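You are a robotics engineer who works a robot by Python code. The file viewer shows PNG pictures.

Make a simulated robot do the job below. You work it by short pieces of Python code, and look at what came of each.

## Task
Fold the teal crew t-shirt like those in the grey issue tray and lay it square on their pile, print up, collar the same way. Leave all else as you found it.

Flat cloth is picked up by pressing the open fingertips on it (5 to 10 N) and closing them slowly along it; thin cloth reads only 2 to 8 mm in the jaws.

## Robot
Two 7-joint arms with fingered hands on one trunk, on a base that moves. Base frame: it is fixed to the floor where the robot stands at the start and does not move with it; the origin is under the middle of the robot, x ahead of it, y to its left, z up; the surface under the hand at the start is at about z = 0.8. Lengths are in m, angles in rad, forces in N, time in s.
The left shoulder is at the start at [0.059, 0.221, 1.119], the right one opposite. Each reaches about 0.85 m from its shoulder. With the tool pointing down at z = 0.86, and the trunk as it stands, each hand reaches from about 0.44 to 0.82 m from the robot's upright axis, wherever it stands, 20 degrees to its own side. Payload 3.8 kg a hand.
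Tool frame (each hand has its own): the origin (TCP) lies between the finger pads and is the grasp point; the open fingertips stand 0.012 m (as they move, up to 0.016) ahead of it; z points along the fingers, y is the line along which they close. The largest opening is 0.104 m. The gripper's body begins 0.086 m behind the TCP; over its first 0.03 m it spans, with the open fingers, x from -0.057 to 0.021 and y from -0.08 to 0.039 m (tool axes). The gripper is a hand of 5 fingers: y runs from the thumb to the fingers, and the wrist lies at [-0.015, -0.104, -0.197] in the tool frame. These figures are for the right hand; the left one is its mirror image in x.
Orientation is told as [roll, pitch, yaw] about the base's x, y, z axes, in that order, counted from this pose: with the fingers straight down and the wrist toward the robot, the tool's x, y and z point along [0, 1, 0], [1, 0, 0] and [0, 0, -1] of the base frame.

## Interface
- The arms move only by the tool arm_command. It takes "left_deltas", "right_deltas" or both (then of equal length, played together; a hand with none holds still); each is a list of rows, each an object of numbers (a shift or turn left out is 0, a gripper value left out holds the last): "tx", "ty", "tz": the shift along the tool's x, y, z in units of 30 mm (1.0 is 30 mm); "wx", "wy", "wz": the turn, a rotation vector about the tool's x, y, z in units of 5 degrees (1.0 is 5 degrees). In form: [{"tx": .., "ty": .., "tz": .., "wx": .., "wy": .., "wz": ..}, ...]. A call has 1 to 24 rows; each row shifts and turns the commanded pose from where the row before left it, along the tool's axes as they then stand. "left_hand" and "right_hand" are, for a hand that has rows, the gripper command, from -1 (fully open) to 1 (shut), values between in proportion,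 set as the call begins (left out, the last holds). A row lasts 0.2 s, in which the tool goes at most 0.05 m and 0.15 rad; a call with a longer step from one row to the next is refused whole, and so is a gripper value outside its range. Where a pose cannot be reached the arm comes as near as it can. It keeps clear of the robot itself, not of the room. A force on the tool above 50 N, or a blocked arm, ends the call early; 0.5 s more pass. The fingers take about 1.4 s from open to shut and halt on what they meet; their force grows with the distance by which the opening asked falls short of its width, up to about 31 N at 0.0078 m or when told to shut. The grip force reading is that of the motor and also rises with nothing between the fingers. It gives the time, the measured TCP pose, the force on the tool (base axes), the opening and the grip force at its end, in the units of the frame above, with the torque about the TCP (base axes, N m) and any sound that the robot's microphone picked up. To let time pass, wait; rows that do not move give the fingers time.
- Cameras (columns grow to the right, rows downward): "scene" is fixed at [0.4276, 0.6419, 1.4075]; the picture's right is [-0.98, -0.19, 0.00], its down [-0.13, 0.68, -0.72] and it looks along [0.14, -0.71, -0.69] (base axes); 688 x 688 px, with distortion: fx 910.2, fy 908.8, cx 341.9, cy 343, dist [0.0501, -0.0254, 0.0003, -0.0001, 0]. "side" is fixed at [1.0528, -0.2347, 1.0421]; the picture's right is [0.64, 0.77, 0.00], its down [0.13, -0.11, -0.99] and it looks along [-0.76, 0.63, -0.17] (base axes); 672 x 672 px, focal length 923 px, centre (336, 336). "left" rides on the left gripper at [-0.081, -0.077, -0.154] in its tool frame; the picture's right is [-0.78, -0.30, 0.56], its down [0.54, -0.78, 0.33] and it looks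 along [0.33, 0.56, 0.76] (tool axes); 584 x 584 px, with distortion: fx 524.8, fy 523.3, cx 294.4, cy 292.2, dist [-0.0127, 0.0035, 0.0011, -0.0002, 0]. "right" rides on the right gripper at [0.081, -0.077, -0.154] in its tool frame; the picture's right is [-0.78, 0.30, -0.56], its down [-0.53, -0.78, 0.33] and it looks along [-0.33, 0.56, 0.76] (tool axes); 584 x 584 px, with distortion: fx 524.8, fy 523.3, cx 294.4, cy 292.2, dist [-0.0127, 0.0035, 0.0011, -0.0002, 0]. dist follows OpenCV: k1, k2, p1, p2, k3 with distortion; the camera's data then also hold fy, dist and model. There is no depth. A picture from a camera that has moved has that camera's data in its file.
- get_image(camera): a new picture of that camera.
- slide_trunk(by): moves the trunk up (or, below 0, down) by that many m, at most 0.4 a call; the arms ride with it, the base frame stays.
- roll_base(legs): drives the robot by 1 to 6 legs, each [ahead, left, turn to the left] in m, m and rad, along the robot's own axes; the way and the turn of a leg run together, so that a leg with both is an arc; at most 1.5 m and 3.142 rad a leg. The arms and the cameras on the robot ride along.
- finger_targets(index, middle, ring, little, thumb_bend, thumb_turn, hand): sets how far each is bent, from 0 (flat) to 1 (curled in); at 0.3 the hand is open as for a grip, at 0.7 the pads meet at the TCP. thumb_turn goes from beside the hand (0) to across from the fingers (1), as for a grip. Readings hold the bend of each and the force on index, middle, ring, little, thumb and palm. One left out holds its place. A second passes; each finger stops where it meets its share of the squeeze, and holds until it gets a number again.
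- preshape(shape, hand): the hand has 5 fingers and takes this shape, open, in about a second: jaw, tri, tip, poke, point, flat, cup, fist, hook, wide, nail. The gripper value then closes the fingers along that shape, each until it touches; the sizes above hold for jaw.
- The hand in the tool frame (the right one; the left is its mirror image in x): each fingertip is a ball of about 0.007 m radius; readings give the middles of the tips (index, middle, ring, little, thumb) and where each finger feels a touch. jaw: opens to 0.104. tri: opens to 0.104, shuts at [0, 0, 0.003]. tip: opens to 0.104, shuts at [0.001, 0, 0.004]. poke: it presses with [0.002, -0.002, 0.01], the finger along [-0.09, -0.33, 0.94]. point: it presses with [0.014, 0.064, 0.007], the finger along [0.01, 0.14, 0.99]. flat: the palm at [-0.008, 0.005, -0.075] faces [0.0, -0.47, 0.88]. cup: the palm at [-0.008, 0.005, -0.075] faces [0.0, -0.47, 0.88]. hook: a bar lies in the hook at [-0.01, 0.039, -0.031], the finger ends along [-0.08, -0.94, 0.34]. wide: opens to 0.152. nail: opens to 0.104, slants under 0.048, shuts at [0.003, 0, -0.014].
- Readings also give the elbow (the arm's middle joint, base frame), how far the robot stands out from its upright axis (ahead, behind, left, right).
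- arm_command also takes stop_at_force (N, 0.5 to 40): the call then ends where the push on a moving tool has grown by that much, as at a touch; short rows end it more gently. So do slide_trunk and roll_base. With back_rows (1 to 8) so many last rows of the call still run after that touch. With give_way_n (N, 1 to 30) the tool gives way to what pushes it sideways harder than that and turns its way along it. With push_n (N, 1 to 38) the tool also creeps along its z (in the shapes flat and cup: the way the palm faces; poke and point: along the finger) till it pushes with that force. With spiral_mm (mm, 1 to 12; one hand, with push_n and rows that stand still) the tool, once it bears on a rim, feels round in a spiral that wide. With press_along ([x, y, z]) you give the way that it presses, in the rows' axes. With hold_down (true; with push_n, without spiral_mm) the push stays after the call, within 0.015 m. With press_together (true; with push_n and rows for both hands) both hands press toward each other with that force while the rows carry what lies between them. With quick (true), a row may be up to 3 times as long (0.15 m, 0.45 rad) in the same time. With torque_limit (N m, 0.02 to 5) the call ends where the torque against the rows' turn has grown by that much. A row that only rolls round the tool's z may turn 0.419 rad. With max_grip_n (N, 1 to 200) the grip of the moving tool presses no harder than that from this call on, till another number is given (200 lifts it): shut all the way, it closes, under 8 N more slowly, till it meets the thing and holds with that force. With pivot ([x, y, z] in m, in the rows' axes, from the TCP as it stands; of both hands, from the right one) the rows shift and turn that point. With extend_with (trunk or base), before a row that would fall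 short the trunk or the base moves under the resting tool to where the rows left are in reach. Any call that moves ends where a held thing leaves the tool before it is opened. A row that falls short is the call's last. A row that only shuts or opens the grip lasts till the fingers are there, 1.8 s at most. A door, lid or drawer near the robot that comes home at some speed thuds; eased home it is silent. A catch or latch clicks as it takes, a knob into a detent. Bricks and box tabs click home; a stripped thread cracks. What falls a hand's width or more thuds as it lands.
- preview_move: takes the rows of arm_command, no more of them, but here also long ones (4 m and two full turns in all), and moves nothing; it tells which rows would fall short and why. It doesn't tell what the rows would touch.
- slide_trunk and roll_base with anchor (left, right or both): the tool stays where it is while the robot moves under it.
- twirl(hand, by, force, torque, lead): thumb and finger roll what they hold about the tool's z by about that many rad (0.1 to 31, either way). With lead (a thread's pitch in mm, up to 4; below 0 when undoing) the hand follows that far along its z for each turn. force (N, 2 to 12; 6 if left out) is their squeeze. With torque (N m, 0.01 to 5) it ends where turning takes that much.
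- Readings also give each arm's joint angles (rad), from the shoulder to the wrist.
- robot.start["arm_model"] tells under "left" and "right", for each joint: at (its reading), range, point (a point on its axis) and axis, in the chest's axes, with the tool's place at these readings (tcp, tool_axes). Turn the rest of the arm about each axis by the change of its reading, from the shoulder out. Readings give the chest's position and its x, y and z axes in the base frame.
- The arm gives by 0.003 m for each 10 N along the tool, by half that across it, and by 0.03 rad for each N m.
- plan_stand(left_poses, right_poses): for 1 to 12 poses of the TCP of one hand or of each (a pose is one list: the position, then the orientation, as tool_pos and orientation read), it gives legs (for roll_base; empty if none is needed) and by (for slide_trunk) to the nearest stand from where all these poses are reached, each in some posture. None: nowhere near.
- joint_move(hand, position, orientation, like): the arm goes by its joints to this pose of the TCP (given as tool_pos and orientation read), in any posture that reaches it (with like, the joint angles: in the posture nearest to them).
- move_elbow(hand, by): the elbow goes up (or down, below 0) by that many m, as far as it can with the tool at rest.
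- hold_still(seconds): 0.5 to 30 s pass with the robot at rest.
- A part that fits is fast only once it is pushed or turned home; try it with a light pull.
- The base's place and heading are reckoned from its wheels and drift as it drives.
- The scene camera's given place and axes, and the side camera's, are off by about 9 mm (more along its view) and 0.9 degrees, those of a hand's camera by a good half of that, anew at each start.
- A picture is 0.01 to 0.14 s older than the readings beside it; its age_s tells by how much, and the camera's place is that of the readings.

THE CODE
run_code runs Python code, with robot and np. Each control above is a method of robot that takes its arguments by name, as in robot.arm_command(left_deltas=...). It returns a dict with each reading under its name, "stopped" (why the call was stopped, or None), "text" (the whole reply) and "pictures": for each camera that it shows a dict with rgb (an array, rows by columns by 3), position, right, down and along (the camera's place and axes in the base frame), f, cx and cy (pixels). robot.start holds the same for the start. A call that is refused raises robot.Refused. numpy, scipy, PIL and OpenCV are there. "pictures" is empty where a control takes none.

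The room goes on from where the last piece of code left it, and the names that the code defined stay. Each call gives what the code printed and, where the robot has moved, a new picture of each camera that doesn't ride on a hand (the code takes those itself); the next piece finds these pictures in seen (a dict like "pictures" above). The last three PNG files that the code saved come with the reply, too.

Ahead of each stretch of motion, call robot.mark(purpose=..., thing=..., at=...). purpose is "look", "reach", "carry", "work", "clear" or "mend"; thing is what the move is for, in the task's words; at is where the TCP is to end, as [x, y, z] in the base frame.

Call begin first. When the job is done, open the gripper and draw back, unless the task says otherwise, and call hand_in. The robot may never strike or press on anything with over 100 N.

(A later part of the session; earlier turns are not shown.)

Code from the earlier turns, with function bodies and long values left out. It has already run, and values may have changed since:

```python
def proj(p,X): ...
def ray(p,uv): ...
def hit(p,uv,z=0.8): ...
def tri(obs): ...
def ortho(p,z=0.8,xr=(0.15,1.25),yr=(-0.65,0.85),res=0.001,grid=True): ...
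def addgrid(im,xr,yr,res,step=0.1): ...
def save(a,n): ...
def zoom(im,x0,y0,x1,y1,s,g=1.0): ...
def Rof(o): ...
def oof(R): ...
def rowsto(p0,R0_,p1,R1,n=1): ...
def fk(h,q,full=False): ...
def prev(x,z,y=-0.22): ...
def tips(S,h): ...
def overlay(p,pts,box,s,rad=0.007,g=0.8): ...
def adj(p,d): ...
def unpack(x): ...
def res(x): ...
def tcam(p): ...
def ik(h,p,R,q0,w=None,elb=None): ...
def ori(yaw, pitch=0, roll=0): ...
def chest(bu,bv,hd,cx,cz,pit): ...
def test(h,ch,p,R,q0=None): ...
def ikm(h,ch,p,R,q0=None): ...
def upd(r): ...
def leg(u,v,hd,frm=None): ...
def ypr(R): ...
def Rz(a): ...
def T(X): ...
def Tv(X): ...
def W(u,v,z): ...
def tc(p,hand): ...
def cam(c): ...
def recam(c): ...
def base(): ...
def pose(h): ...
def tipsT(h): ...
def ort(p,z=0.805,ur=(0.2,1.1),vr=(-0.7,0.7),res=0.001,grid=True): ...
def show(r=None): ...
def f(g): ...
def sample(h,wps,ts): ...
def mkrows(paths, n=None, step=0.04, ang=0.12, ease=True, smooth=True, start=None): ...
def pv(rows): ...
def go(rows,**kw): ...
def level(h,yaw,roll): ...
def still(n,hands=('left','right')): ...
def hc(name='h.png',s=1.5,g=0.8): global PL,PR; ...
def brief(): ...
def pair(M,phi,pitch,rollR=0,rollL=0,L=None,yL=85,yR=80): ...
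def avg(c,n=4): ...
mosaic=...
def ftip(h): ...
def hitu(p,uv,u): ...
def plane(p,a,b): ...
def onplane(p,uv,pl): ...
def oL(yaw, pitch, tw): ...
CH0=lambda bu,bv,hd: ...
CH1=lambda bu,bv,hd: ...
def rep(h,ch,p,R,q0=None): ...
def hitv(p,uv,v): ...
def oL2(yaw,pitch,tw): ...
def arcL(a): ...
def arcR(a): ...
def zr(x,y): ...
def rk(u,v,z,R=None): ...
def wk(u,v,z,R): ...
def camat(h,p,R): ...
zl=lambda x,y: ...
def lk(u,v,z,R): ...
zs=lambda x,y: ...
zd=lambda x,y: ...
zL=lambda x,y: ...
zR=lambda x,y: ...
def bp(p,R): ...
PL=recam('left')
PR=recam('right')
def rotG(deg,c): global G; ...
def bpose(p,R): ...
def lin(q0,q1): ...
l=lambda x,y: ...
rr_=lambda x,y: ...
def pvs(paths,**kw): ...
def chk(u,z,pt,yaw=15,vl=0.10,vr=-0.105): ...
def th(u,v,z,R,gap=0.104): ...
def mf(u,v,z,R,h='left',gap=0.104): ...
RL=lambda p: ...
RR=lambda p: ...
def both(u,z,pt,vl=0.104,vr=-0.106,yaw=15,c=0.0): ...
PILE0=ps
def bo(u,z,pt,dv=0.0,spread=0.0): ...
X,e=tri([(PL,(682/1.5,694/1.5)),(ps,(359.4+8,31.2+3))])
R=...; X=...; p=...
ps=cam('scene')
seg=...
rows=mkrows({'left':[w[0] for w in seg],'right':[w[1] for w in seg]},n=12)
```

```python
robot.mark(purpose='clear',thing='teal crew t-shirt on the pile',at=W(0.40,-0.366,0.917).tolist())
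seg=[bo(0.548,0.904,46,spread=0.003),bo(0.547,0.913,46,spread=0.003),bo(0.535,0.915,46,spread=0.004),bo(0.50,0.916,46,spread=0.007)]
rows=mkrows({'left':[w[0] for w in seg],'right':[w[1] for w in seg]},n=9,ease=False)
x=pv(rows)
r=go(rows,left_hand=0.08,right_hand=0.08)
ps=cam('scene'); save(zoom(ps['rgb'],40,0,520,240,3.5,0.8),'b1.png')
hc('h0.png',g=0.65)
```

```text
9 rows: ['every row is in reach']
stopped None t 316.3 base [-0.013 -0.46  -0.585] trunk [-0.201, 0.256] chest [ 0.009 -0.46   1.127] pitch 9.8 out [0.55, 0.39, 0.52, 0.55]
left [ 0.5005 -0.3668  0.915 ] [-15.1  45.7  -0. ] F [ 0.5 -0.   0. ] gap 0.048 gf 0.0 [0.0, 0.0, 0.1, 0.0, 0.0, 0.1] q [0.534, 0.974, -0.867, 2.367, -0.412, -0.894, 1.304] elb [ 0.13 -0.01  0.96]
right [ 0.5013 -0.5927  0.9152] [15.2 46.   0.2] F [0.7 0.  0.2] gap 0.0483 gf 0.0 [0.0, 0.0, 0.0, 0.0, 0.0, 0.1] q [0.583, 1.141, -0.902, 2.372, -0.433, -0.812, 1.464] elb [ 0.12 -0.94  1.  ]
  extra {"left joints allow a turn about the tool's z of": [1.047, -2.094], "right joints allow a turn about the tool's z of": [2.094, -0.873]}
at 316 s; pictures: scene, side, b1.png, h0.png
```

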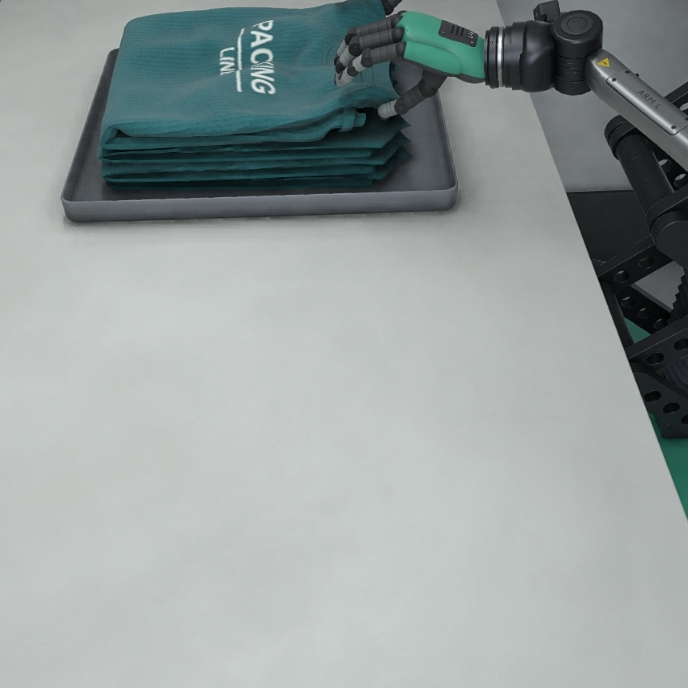

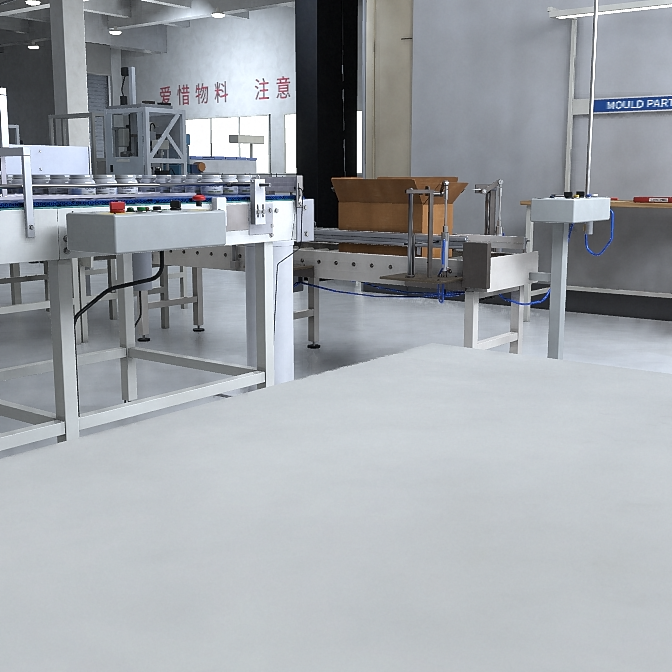

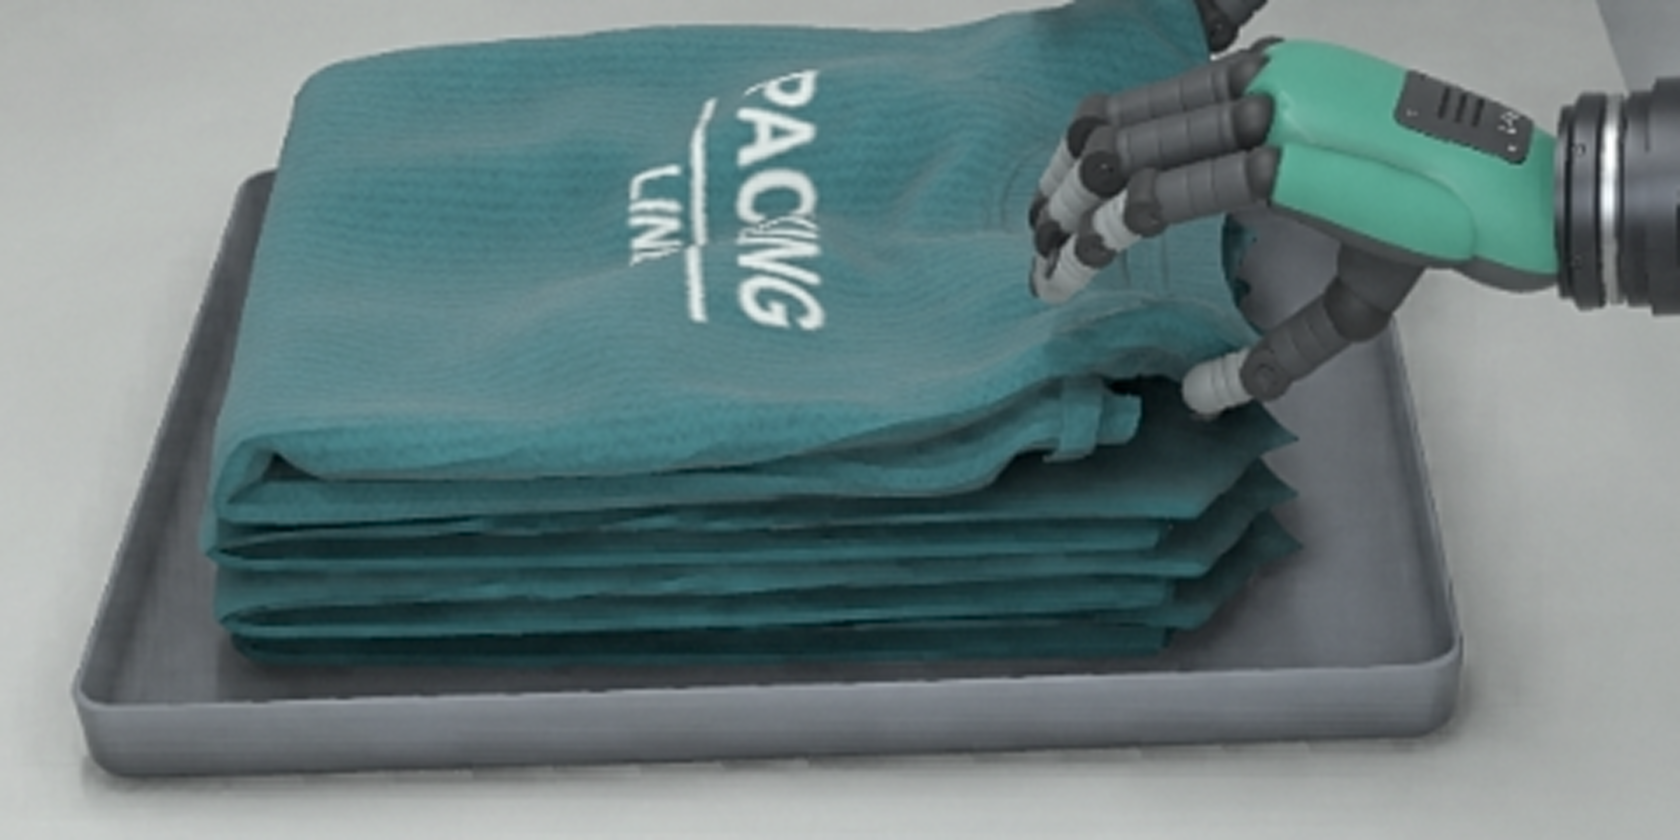

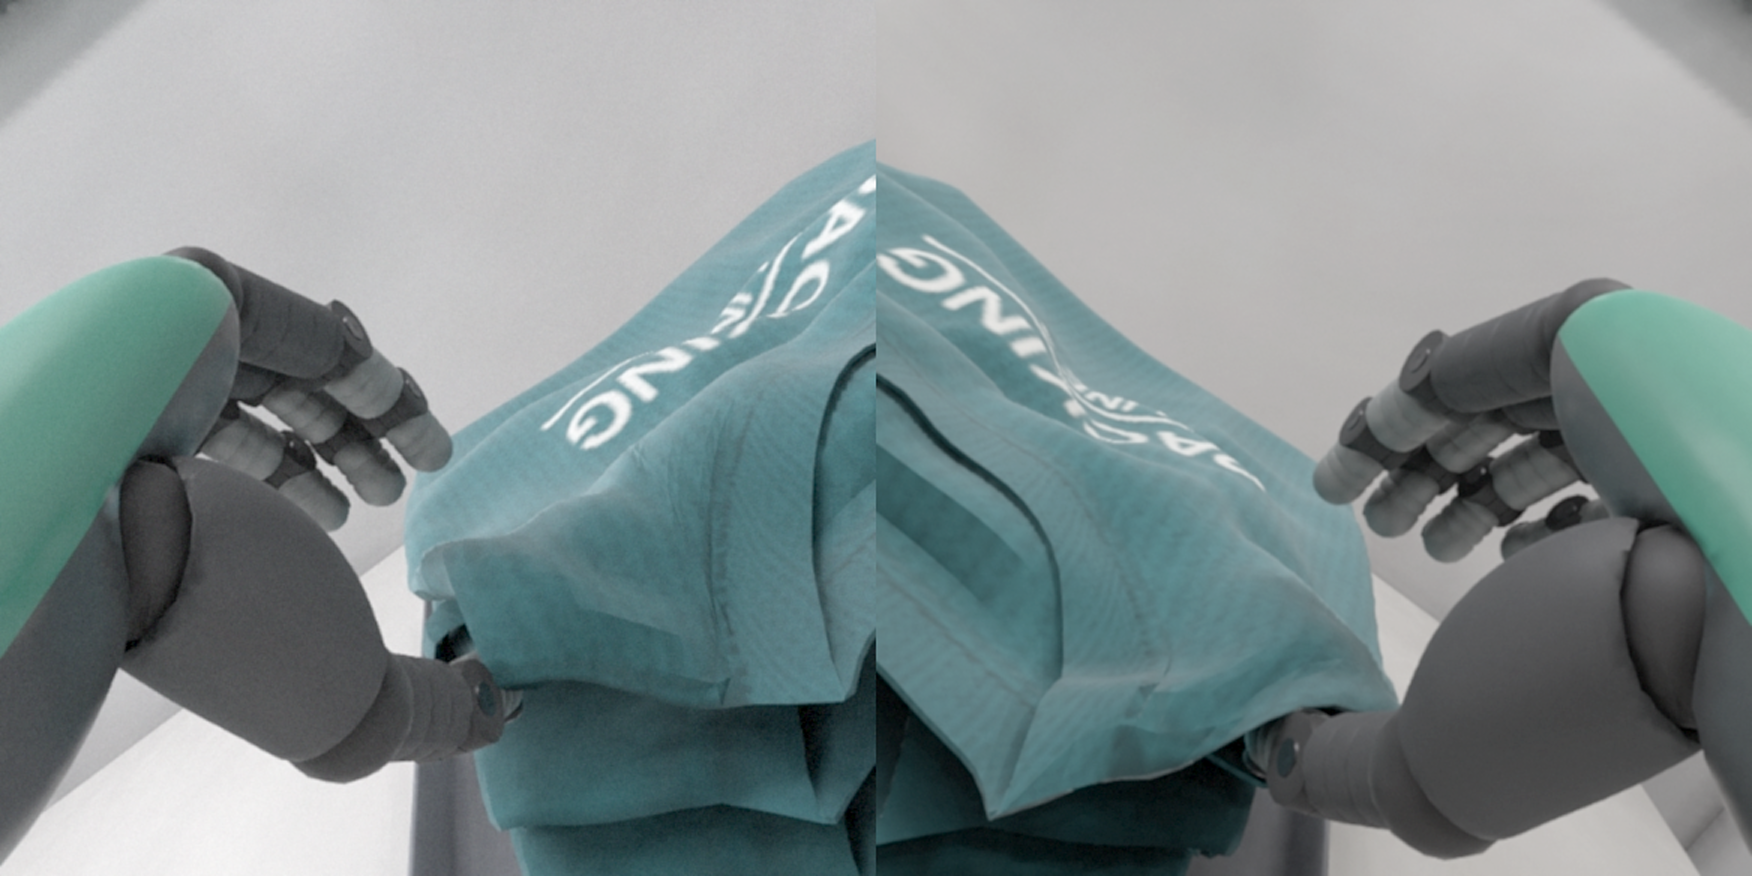

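```python
r=robot.roll_base(legs=[[-0.09,0,0]]); upd(r); show()
ps=cam('scene'); save(zoom(ps['rgb'],40,0,520,240,3.5,0.8),'b1.png')
hc('h0.png',g=0.65); PL3,PR3=PL,PR
```

```text
stopped None t 318.0 base [-0.098 -0.461 -0.643] trunk [-0.201, 0.255] chest [-0.078 -0.459  1.127] pitch 9.9 out [0.56, 0.39, 0.52, 0.55]
left [ 0.4132 -0.3658  0.9146] [-15.1  45.6   0. ] F [ 0.2  0.1 -0.3] gap 0.048 gf 0.1 [0.0, 0.1, 0.0, 0.0, 0.0, 0.0] q [0.536, 0.974, -0.866, 2.365, -0.41, -0.892, 1.304] elb [ 0.05 -0.01  0.96]
right [ 0.4138 -0.592   0.9149] [15.2 46.   0.2] F [ 0.5 -0.1  0.2] gap 0.048 gf 0.1 [0.1, 0.0, 0.0, 0.0, 0.0, 0.0] q [0.583, 1.141, -0.902, 2.37, -0.431, -0.812, 1.464] elb [ 0.03 -0.94  1.  ]
at 318 s; pictures: scene, side, b1.png, h0.png
```

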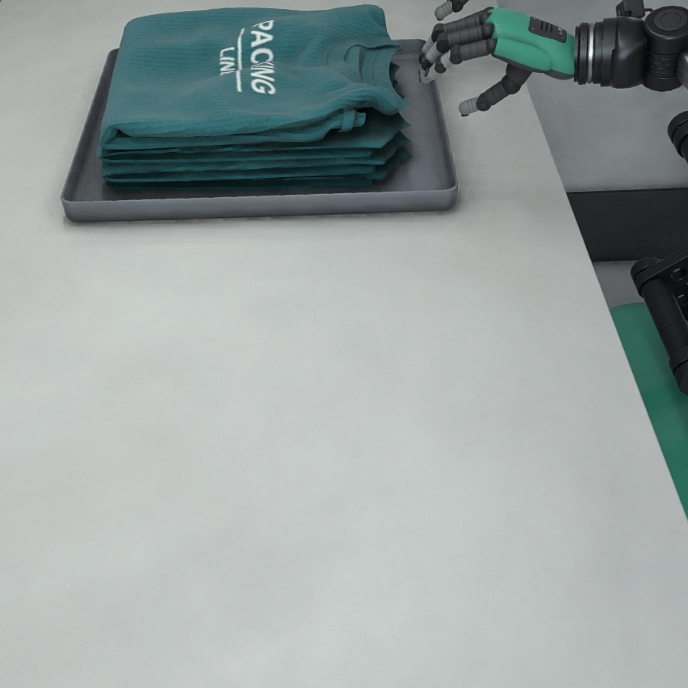

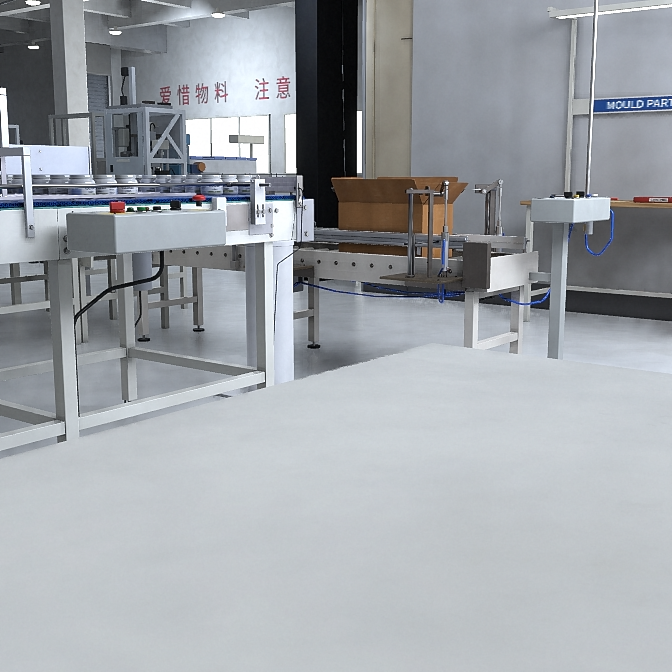

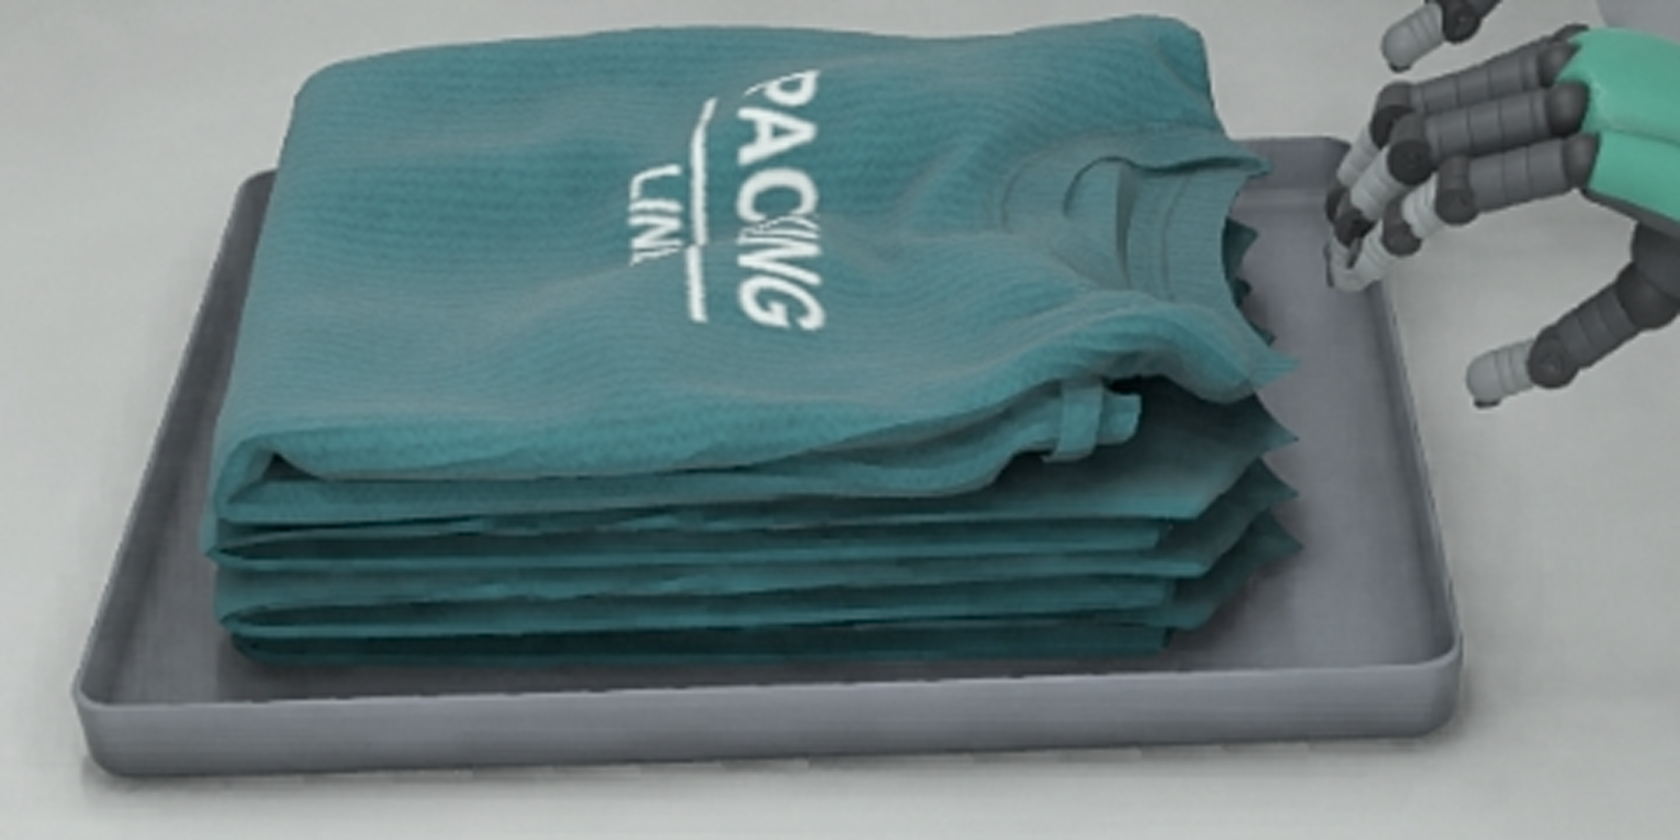

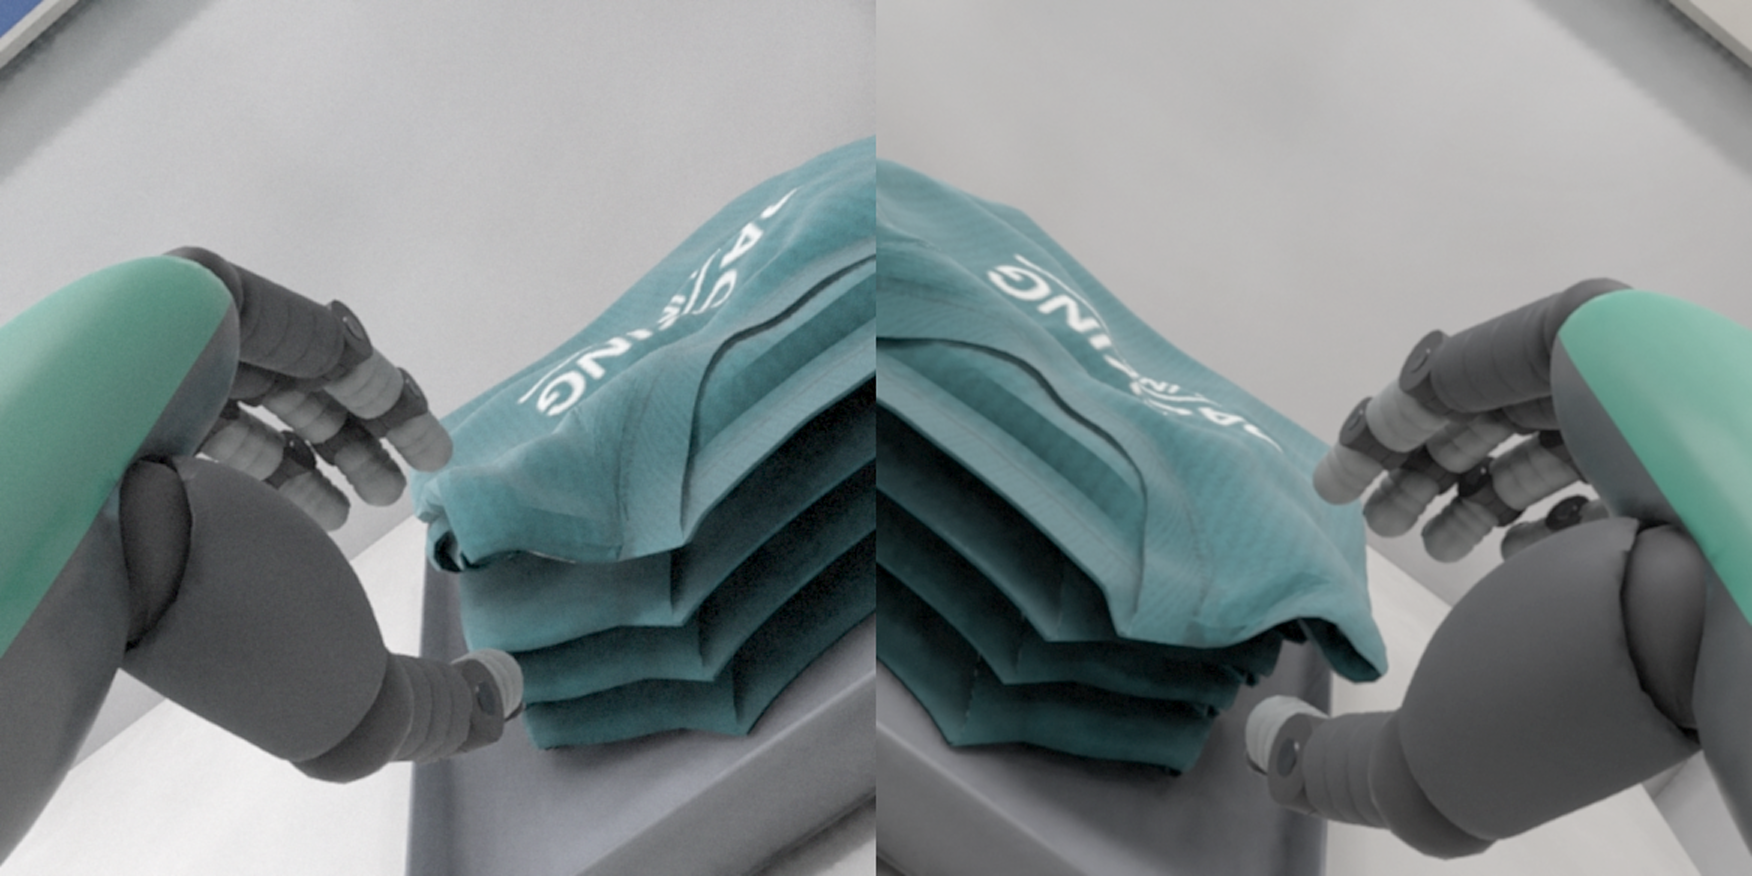

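```python
save(zoom(PL3['rgb'],250,220,584,540,4,0.6),'b1.png');save(zoom(PR3['rgb'],0,220,380,540,4,0.6),'b2.png')
m1=mosaic([ps],z=0.888,ur=(0.38,0.88),vr=(-0.70,-0.27),res=0.0005)
m0=mosaic([PILE0],z=0.86,ur=(0.38,0.88),vr=(-0.70,-0.27),res=0.0005)
save(np.hstack([m0,m1]),'b3.png')
```

```text
at 318 s; pictures: b1.png, b2.png, b3.png
```

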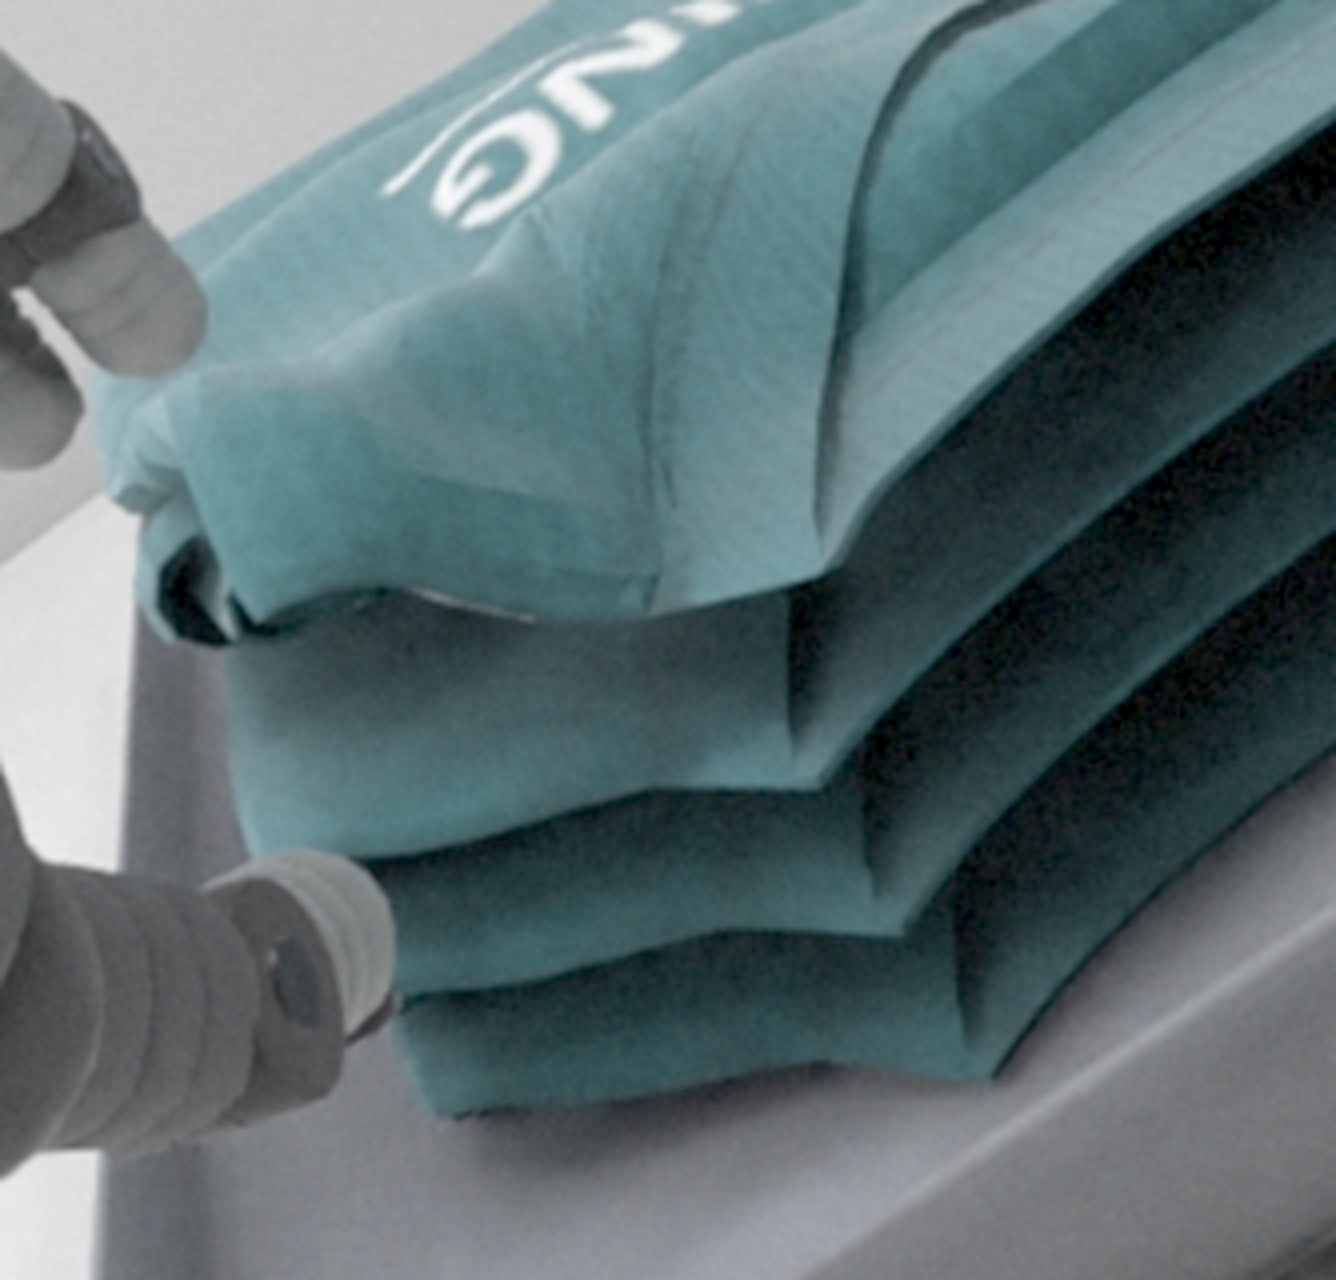

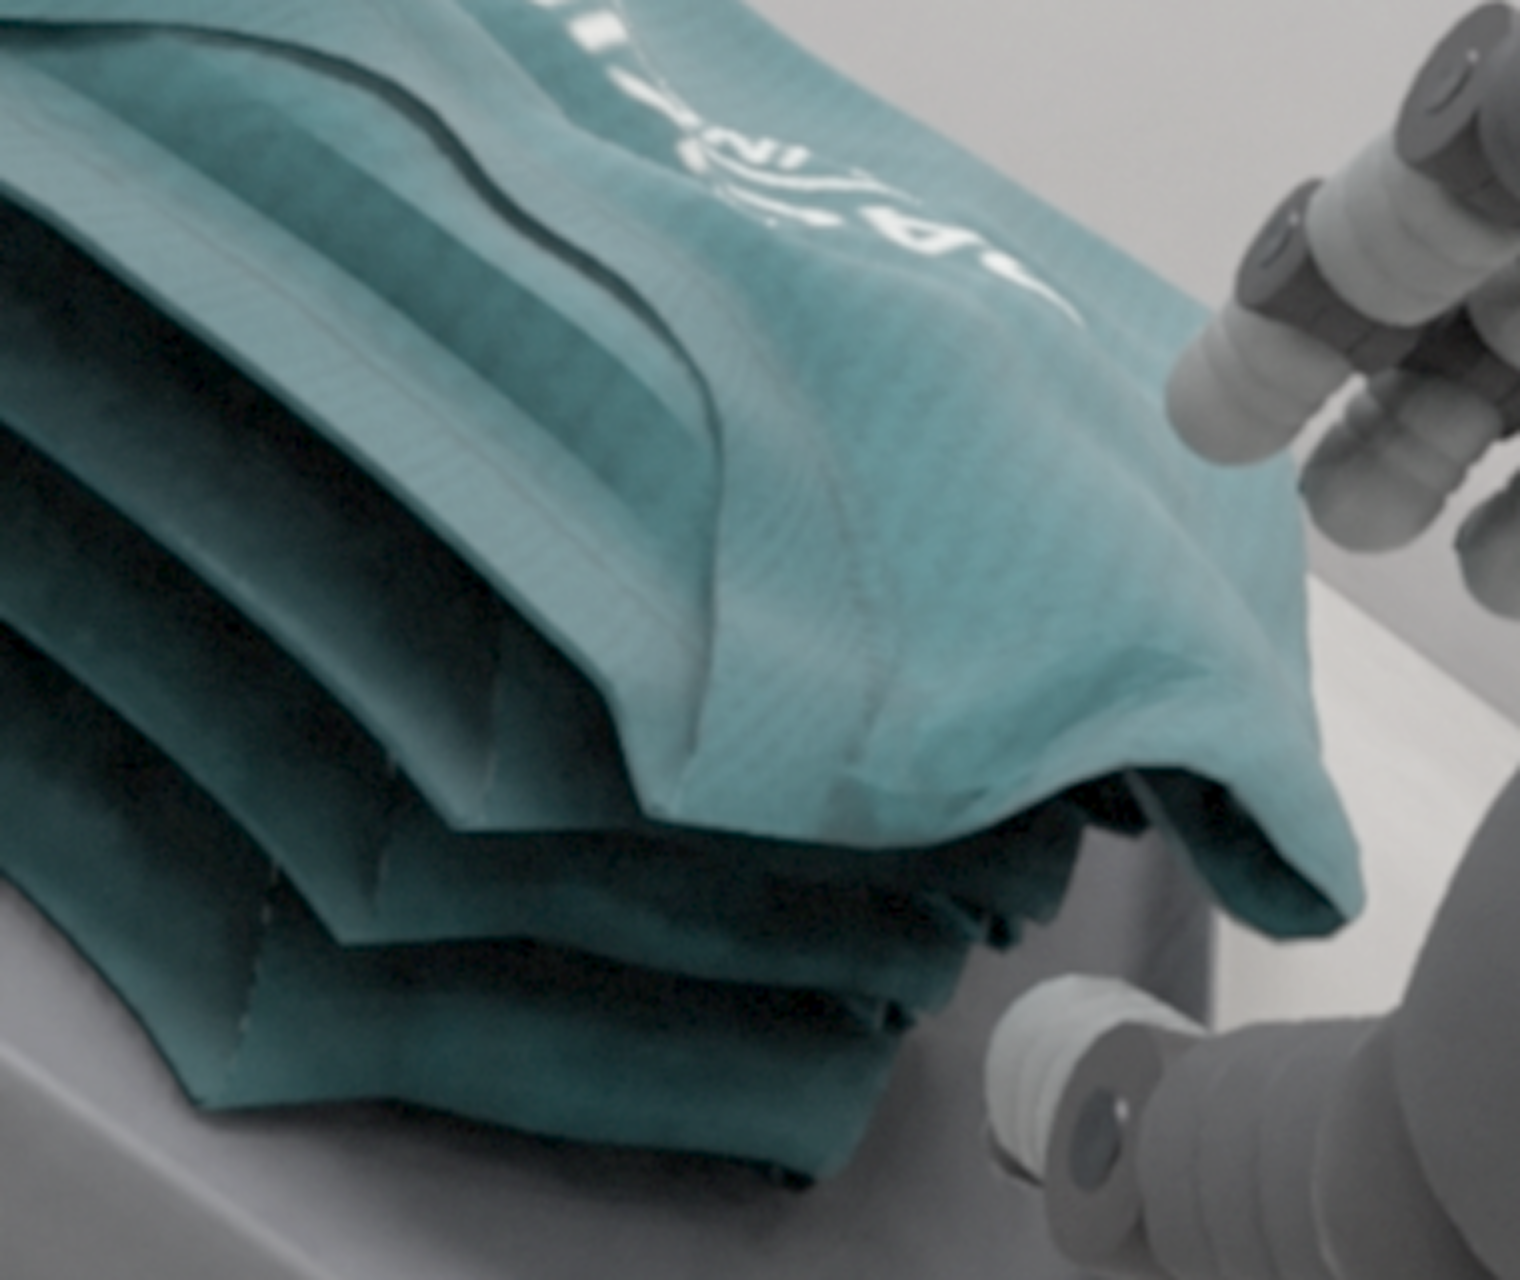

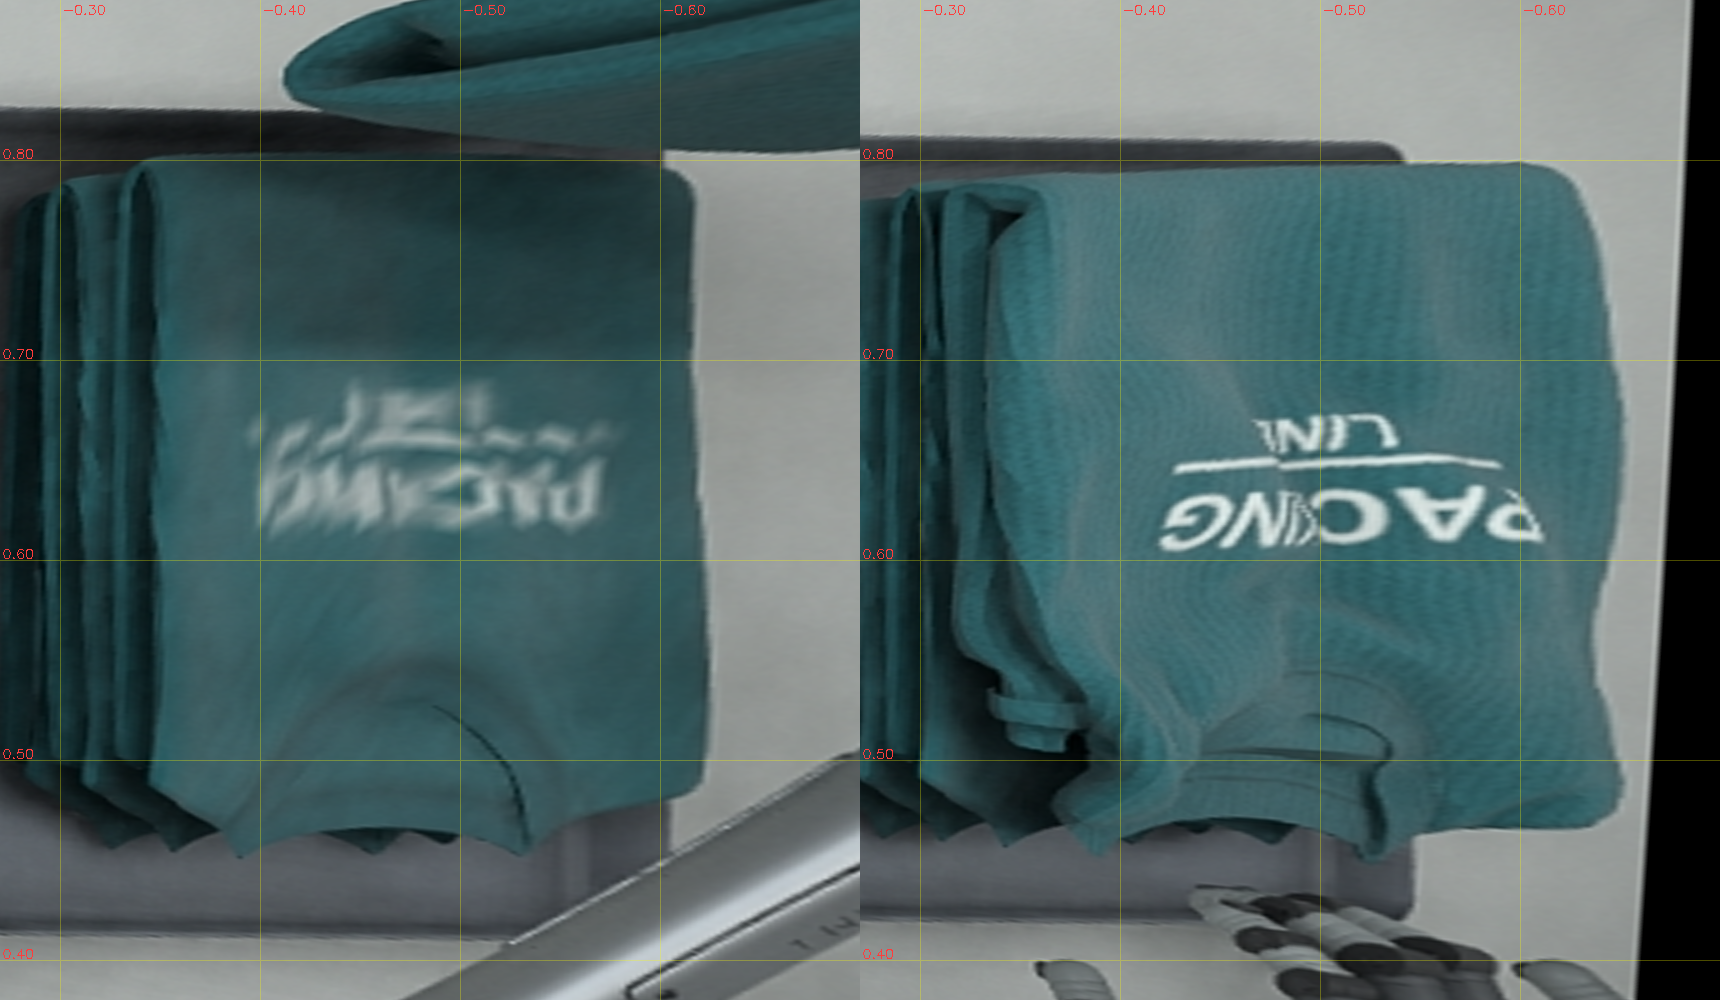

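```python
def shiftcam(p,d):
    q=dict(p); q['position']=np.array(p['position'])+np.array(d); return q
hc('h0.png',g=0.65)
dL=[0.008,-0.003,0]; dR=[0.008,-0.009,0]
L=shiftcam(PL3,dL); Rr_=shiftcam(PR3,dR)
def T3(nm,obs):
    X,e=tri(obs); print(nm,np.round(X,3),[np.round(x,1).tolist() for x in e]); return X
T3('pile collar L',[(ps,(410.9,125.1)),(L,(455.5,417.3))])
T3('pile collar R',[(ps,(399.1,66.6)),(Rr_,(113.8,427.3))])
T3('our collar L',[(ps,(410.9,103.4)),(L,(456.5,363.8))])
T3('our collar R',[(ps,(402.9,48.6)),(Rr_,(162.5,424.5))])
T3('our shoulder L',[(ps,(392.9,114.9)),(L,(314,375.5))])
T3('line left end',[(ps,(239.4,91.4)),(L,(346.5,268.5)),(Rr_,(93.3,170.7))])
T3('line left end (2)',[(ps,(239.4,91.4)),(L,(346.5,268.5))])
for u in (0.465,0.475,0.485,0.495):
    print(u,'our sh R',np.round(hitu(Rr_,(336,451),u),3),'pile sh R',np.round(hitu(Rr_,(262,450),u),3))
# right camera seen from its previous place: same shoulder corner
print(np.round(Rr_['position'],3),np.round(L['position'],3))
for nm,uv in [('R sil a',(1308/4,220+560/4)),('R sil b',(1318/4,220+740/4)),('R sil c',(1360/4,220+870/4))]:
    print(nm,[np.round(hit(Rr_,uv,z),3) for z in (0.87,0.88,0.89)])
for nm,uv in [('L sil a',(250+92/4,220+410/4)),('L sil b',(250+120/4,220+505/4)),('hem L',(250+150/4,220+600/4))]:
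    print(nm,[np.round(hit(L,uv,z),3) for z in (0.87,0.88,0.89)])
```

```text
pile collar L [ 0.449 -0.407  0.85 ] [[-0.1, -0.3], [0.1, 0.7]]
pile collar R [ 0.45  -0.553  0.847] [[0.4, 0.7], [2.5, -1.3]]
our collar L [ 0.448 -0.42   0.87 ] [[0.1, 0.2], [-0.1, -0.7]]
our collar R [ 0.444 -0.568  0.864] [[0.4, 0.9], [2.7, -1.5]]
our shoulder L [ 0.475 -0.365  0.89 ] [[-0.8, -2.3], [0.6, 5.7]]
line left end [ 0.645 -0.414  0.895] [[-0.7, -0.3], [2.0, -1.0], [-2.3, -1.5]]
line left end (2) [ 0.644 -0.412  0.896] [[-0.0, -0.0], [0.0, -0.1]]
0.465 our sh R [ 0.465 -0.638  0.889] pile sh R [ 0.465 -0.611  0.869]
0.475 our sh R [ 0.475 -0.641  0.885] pile sh R [ 0.475 -0.613  0.865]
0.485 our sh R [ 0.485 -0.645  0.882] pile sh R [ 0.485 -0.616  0.86 ]
0.495 our sh R [ 0.495 -0.648  0.879] pile sh R [ 0.495 -0.618  0.856]
[ 0.242 -0.562  0.965] [ 0.243 -0.402  0.962]
R sil a [array([ 0.715, -0.661,  0.87 ]), array([ 0.665, -0.651,  0.88 ]), array([ 0.615, -0.64 ,  0.89 ])]
R sil b [array([ 0.591, -0.657,  0.87 ]), array([ 0.554, -0.647,  0.88 ]), array([ 0.518, -0.637,  0.89 ])]
R sil c [array([ 0.545, -0.662,  0.87 ]), array([ 0.513, -0.651,  0.88 ]), array([ 0.481, -0.641,  0.89 ])]
L sil a [array([ 0.801, -0.317,  0.87 ]), array([ 0.741, -0.327,  0.88 ]), array([ 0.681, -0.336,  0.89 ])]
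L sil b [array([ 0.679, -0.328,  0.87 ]), array([ 0.632, -0.336,  0.88 ]), array([ 0.585, -0.344,  0.89 ])]
hem L [array([ 0.599, -0.335,  0.87 ]), array([ 0.561, -0.343,  0.88 ]), array([ 0.522, -0.35 ,  0.89 ])]
at 318 s; pictures: h0.png
```

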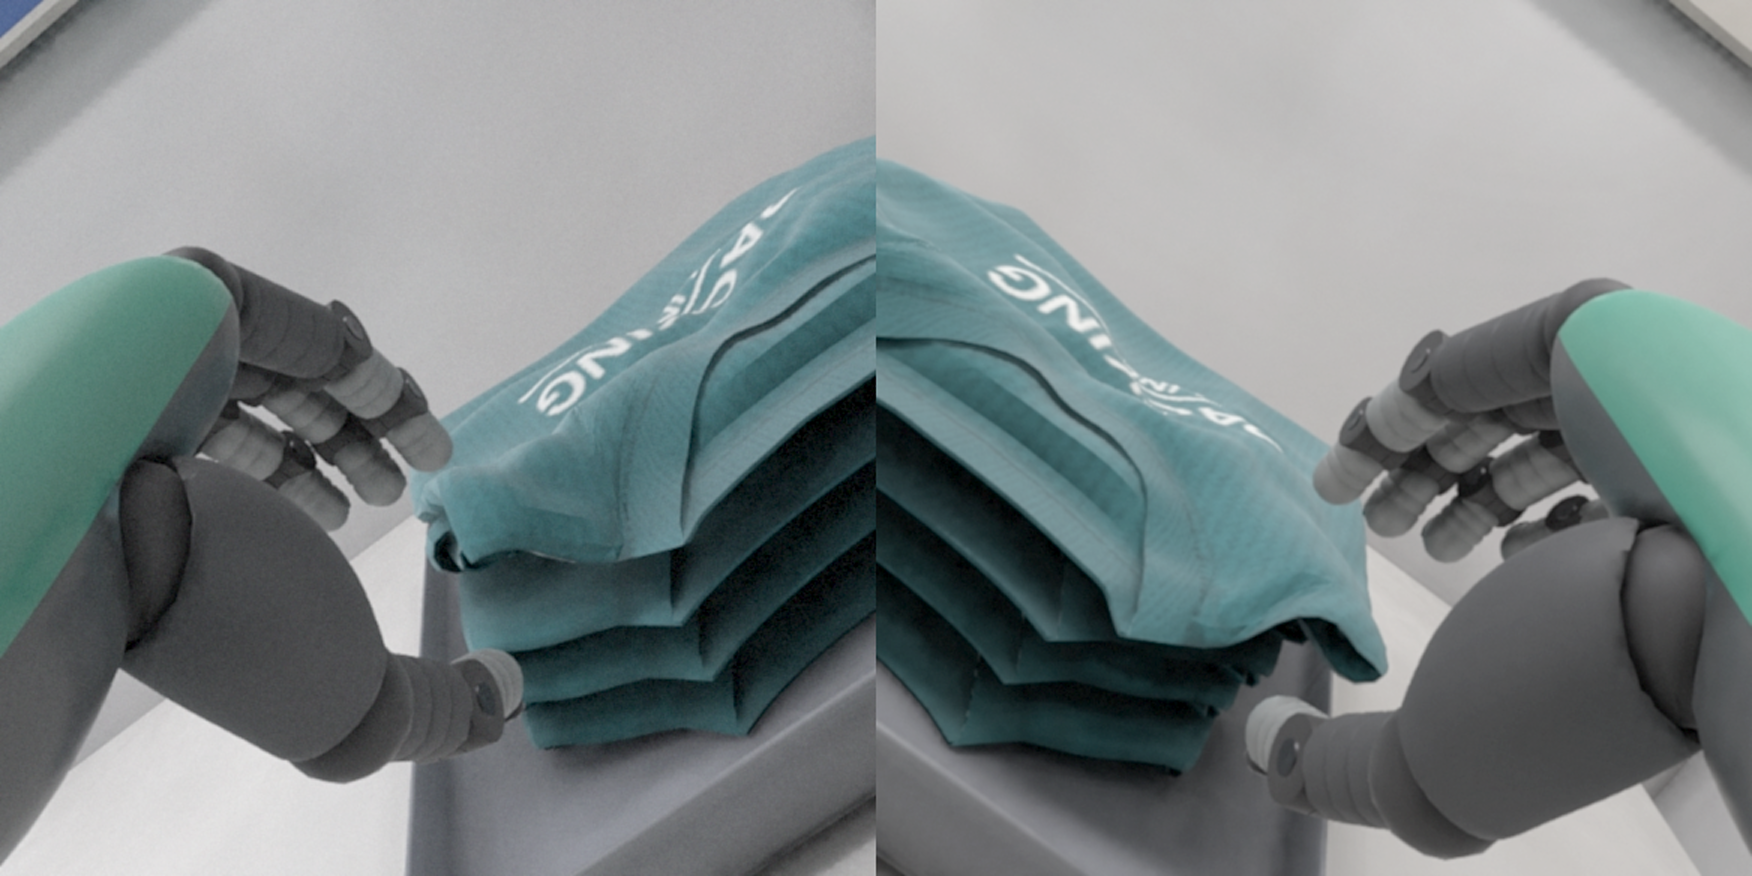

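```python
for nm,uv in [('ridge L',(250+330/4,220+350/4)),('ridge L2',(250+480/4,220+270/4)),('ridge L3',(250+680/4,220+100/4))]:
    print(nm,[np.round(hitu(L,uv,u),3) for u in (0.50,0.52,0.54)])
robot.mark(purpose='work',thing='teal crew t-shirt (pat flat and square on the pile)',at=W(0.50,-0.385,0.86).tolist())
r=robot.preshape(shape='flat',hand='left'); upd(r)
r=robot.preshape(shape='flat',hand='right'); upd(r); show()
for h in ('left','right'):
    p,R=pose(h); t=(tipsT(h)-p)@R; print(h,np.round(t,4)); 
    print(' along normal from palm',np.round((t-np.array([0,0.005,-0.075]))@np.array([0,-0.47,0.88]),4))
hc('h0.png',g=0.65)
```

```text
ridge L [array([ 0.5  , -0.391,  0.908]), array([ 0.52 , -0.391,  0.904]), array([ 0.54, -0.39,  0.9 ])]
ridge L2 [array([ 0.5  , -0.412,  0.905]), array([ 0.52 , -0.413,  0.901]), array([ 0.54 , -0.414,  0.896])]
ridge L3 [array([ 0.5  , -0.444,  0.907]), array([ 0.52 , -0.448,  0.903]), array([ 0.54 , -0.451,  0.899])]
stopped None t 319.8 base [-0.098 -0.461 -0.643] trunk [-0.201, 0.255] chest [-0.079 -0.459  1.127] pitch 9.8 out [0.58, 0.39, 0.52, 0.55]
left [ 0.4125 -0.3658  0.9151] [-15.1  45.7   0. ] F [ 0.1  0.1 -0.1] gap 0.0 gf 0.0 [0.0, 0.0, 0.1, 0.0, 0.1, 0.0] q [0.536, 0.974, -0.866, 2.365, -0.41, -0.892, 1.304] elb [ 0.05 -0.01  0.96]
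right [ 0.413  -0.5918  0.9157] [15.2 46.   0.2] F [ 0.3 -0.1  0.4] gap 0.0 gf 0.1 [0.1, 0.0, 0.0, 0.0, 0.0, 0.0] q [0.583, 1.141, -0.902, 2.37, -0.431, -0.812, 1.464] elb [ 0.03 -0.94  1.  ]
left [[-0.012   0.0961 -0.0238]
 [ 0.0108  0.1069 -0.0194]
 [ 0.0333  0.0974 -0.0238]
 [ 0.055   0.0749 -0.0357]
 [-0.0386  0.0567 -0.0466]]
 along normal from palm [0.0022 0.001  0.0016 0.0017 0.0007]
right [[ 0.0102  0.0952 -0.0224]
 [-0.0115  0.1029 -0.0174]
 [-0.0324  0.0941 -0.0198]
 [-0.054   0.0717 -0.0325]
 [ 0.0447  0.0539 -0.0466]]
 along normal from palm [0.0039 0.0047 0.0067 0.0061 0.002 ]
at 320 s; pictures: scene, side, h0.png
```

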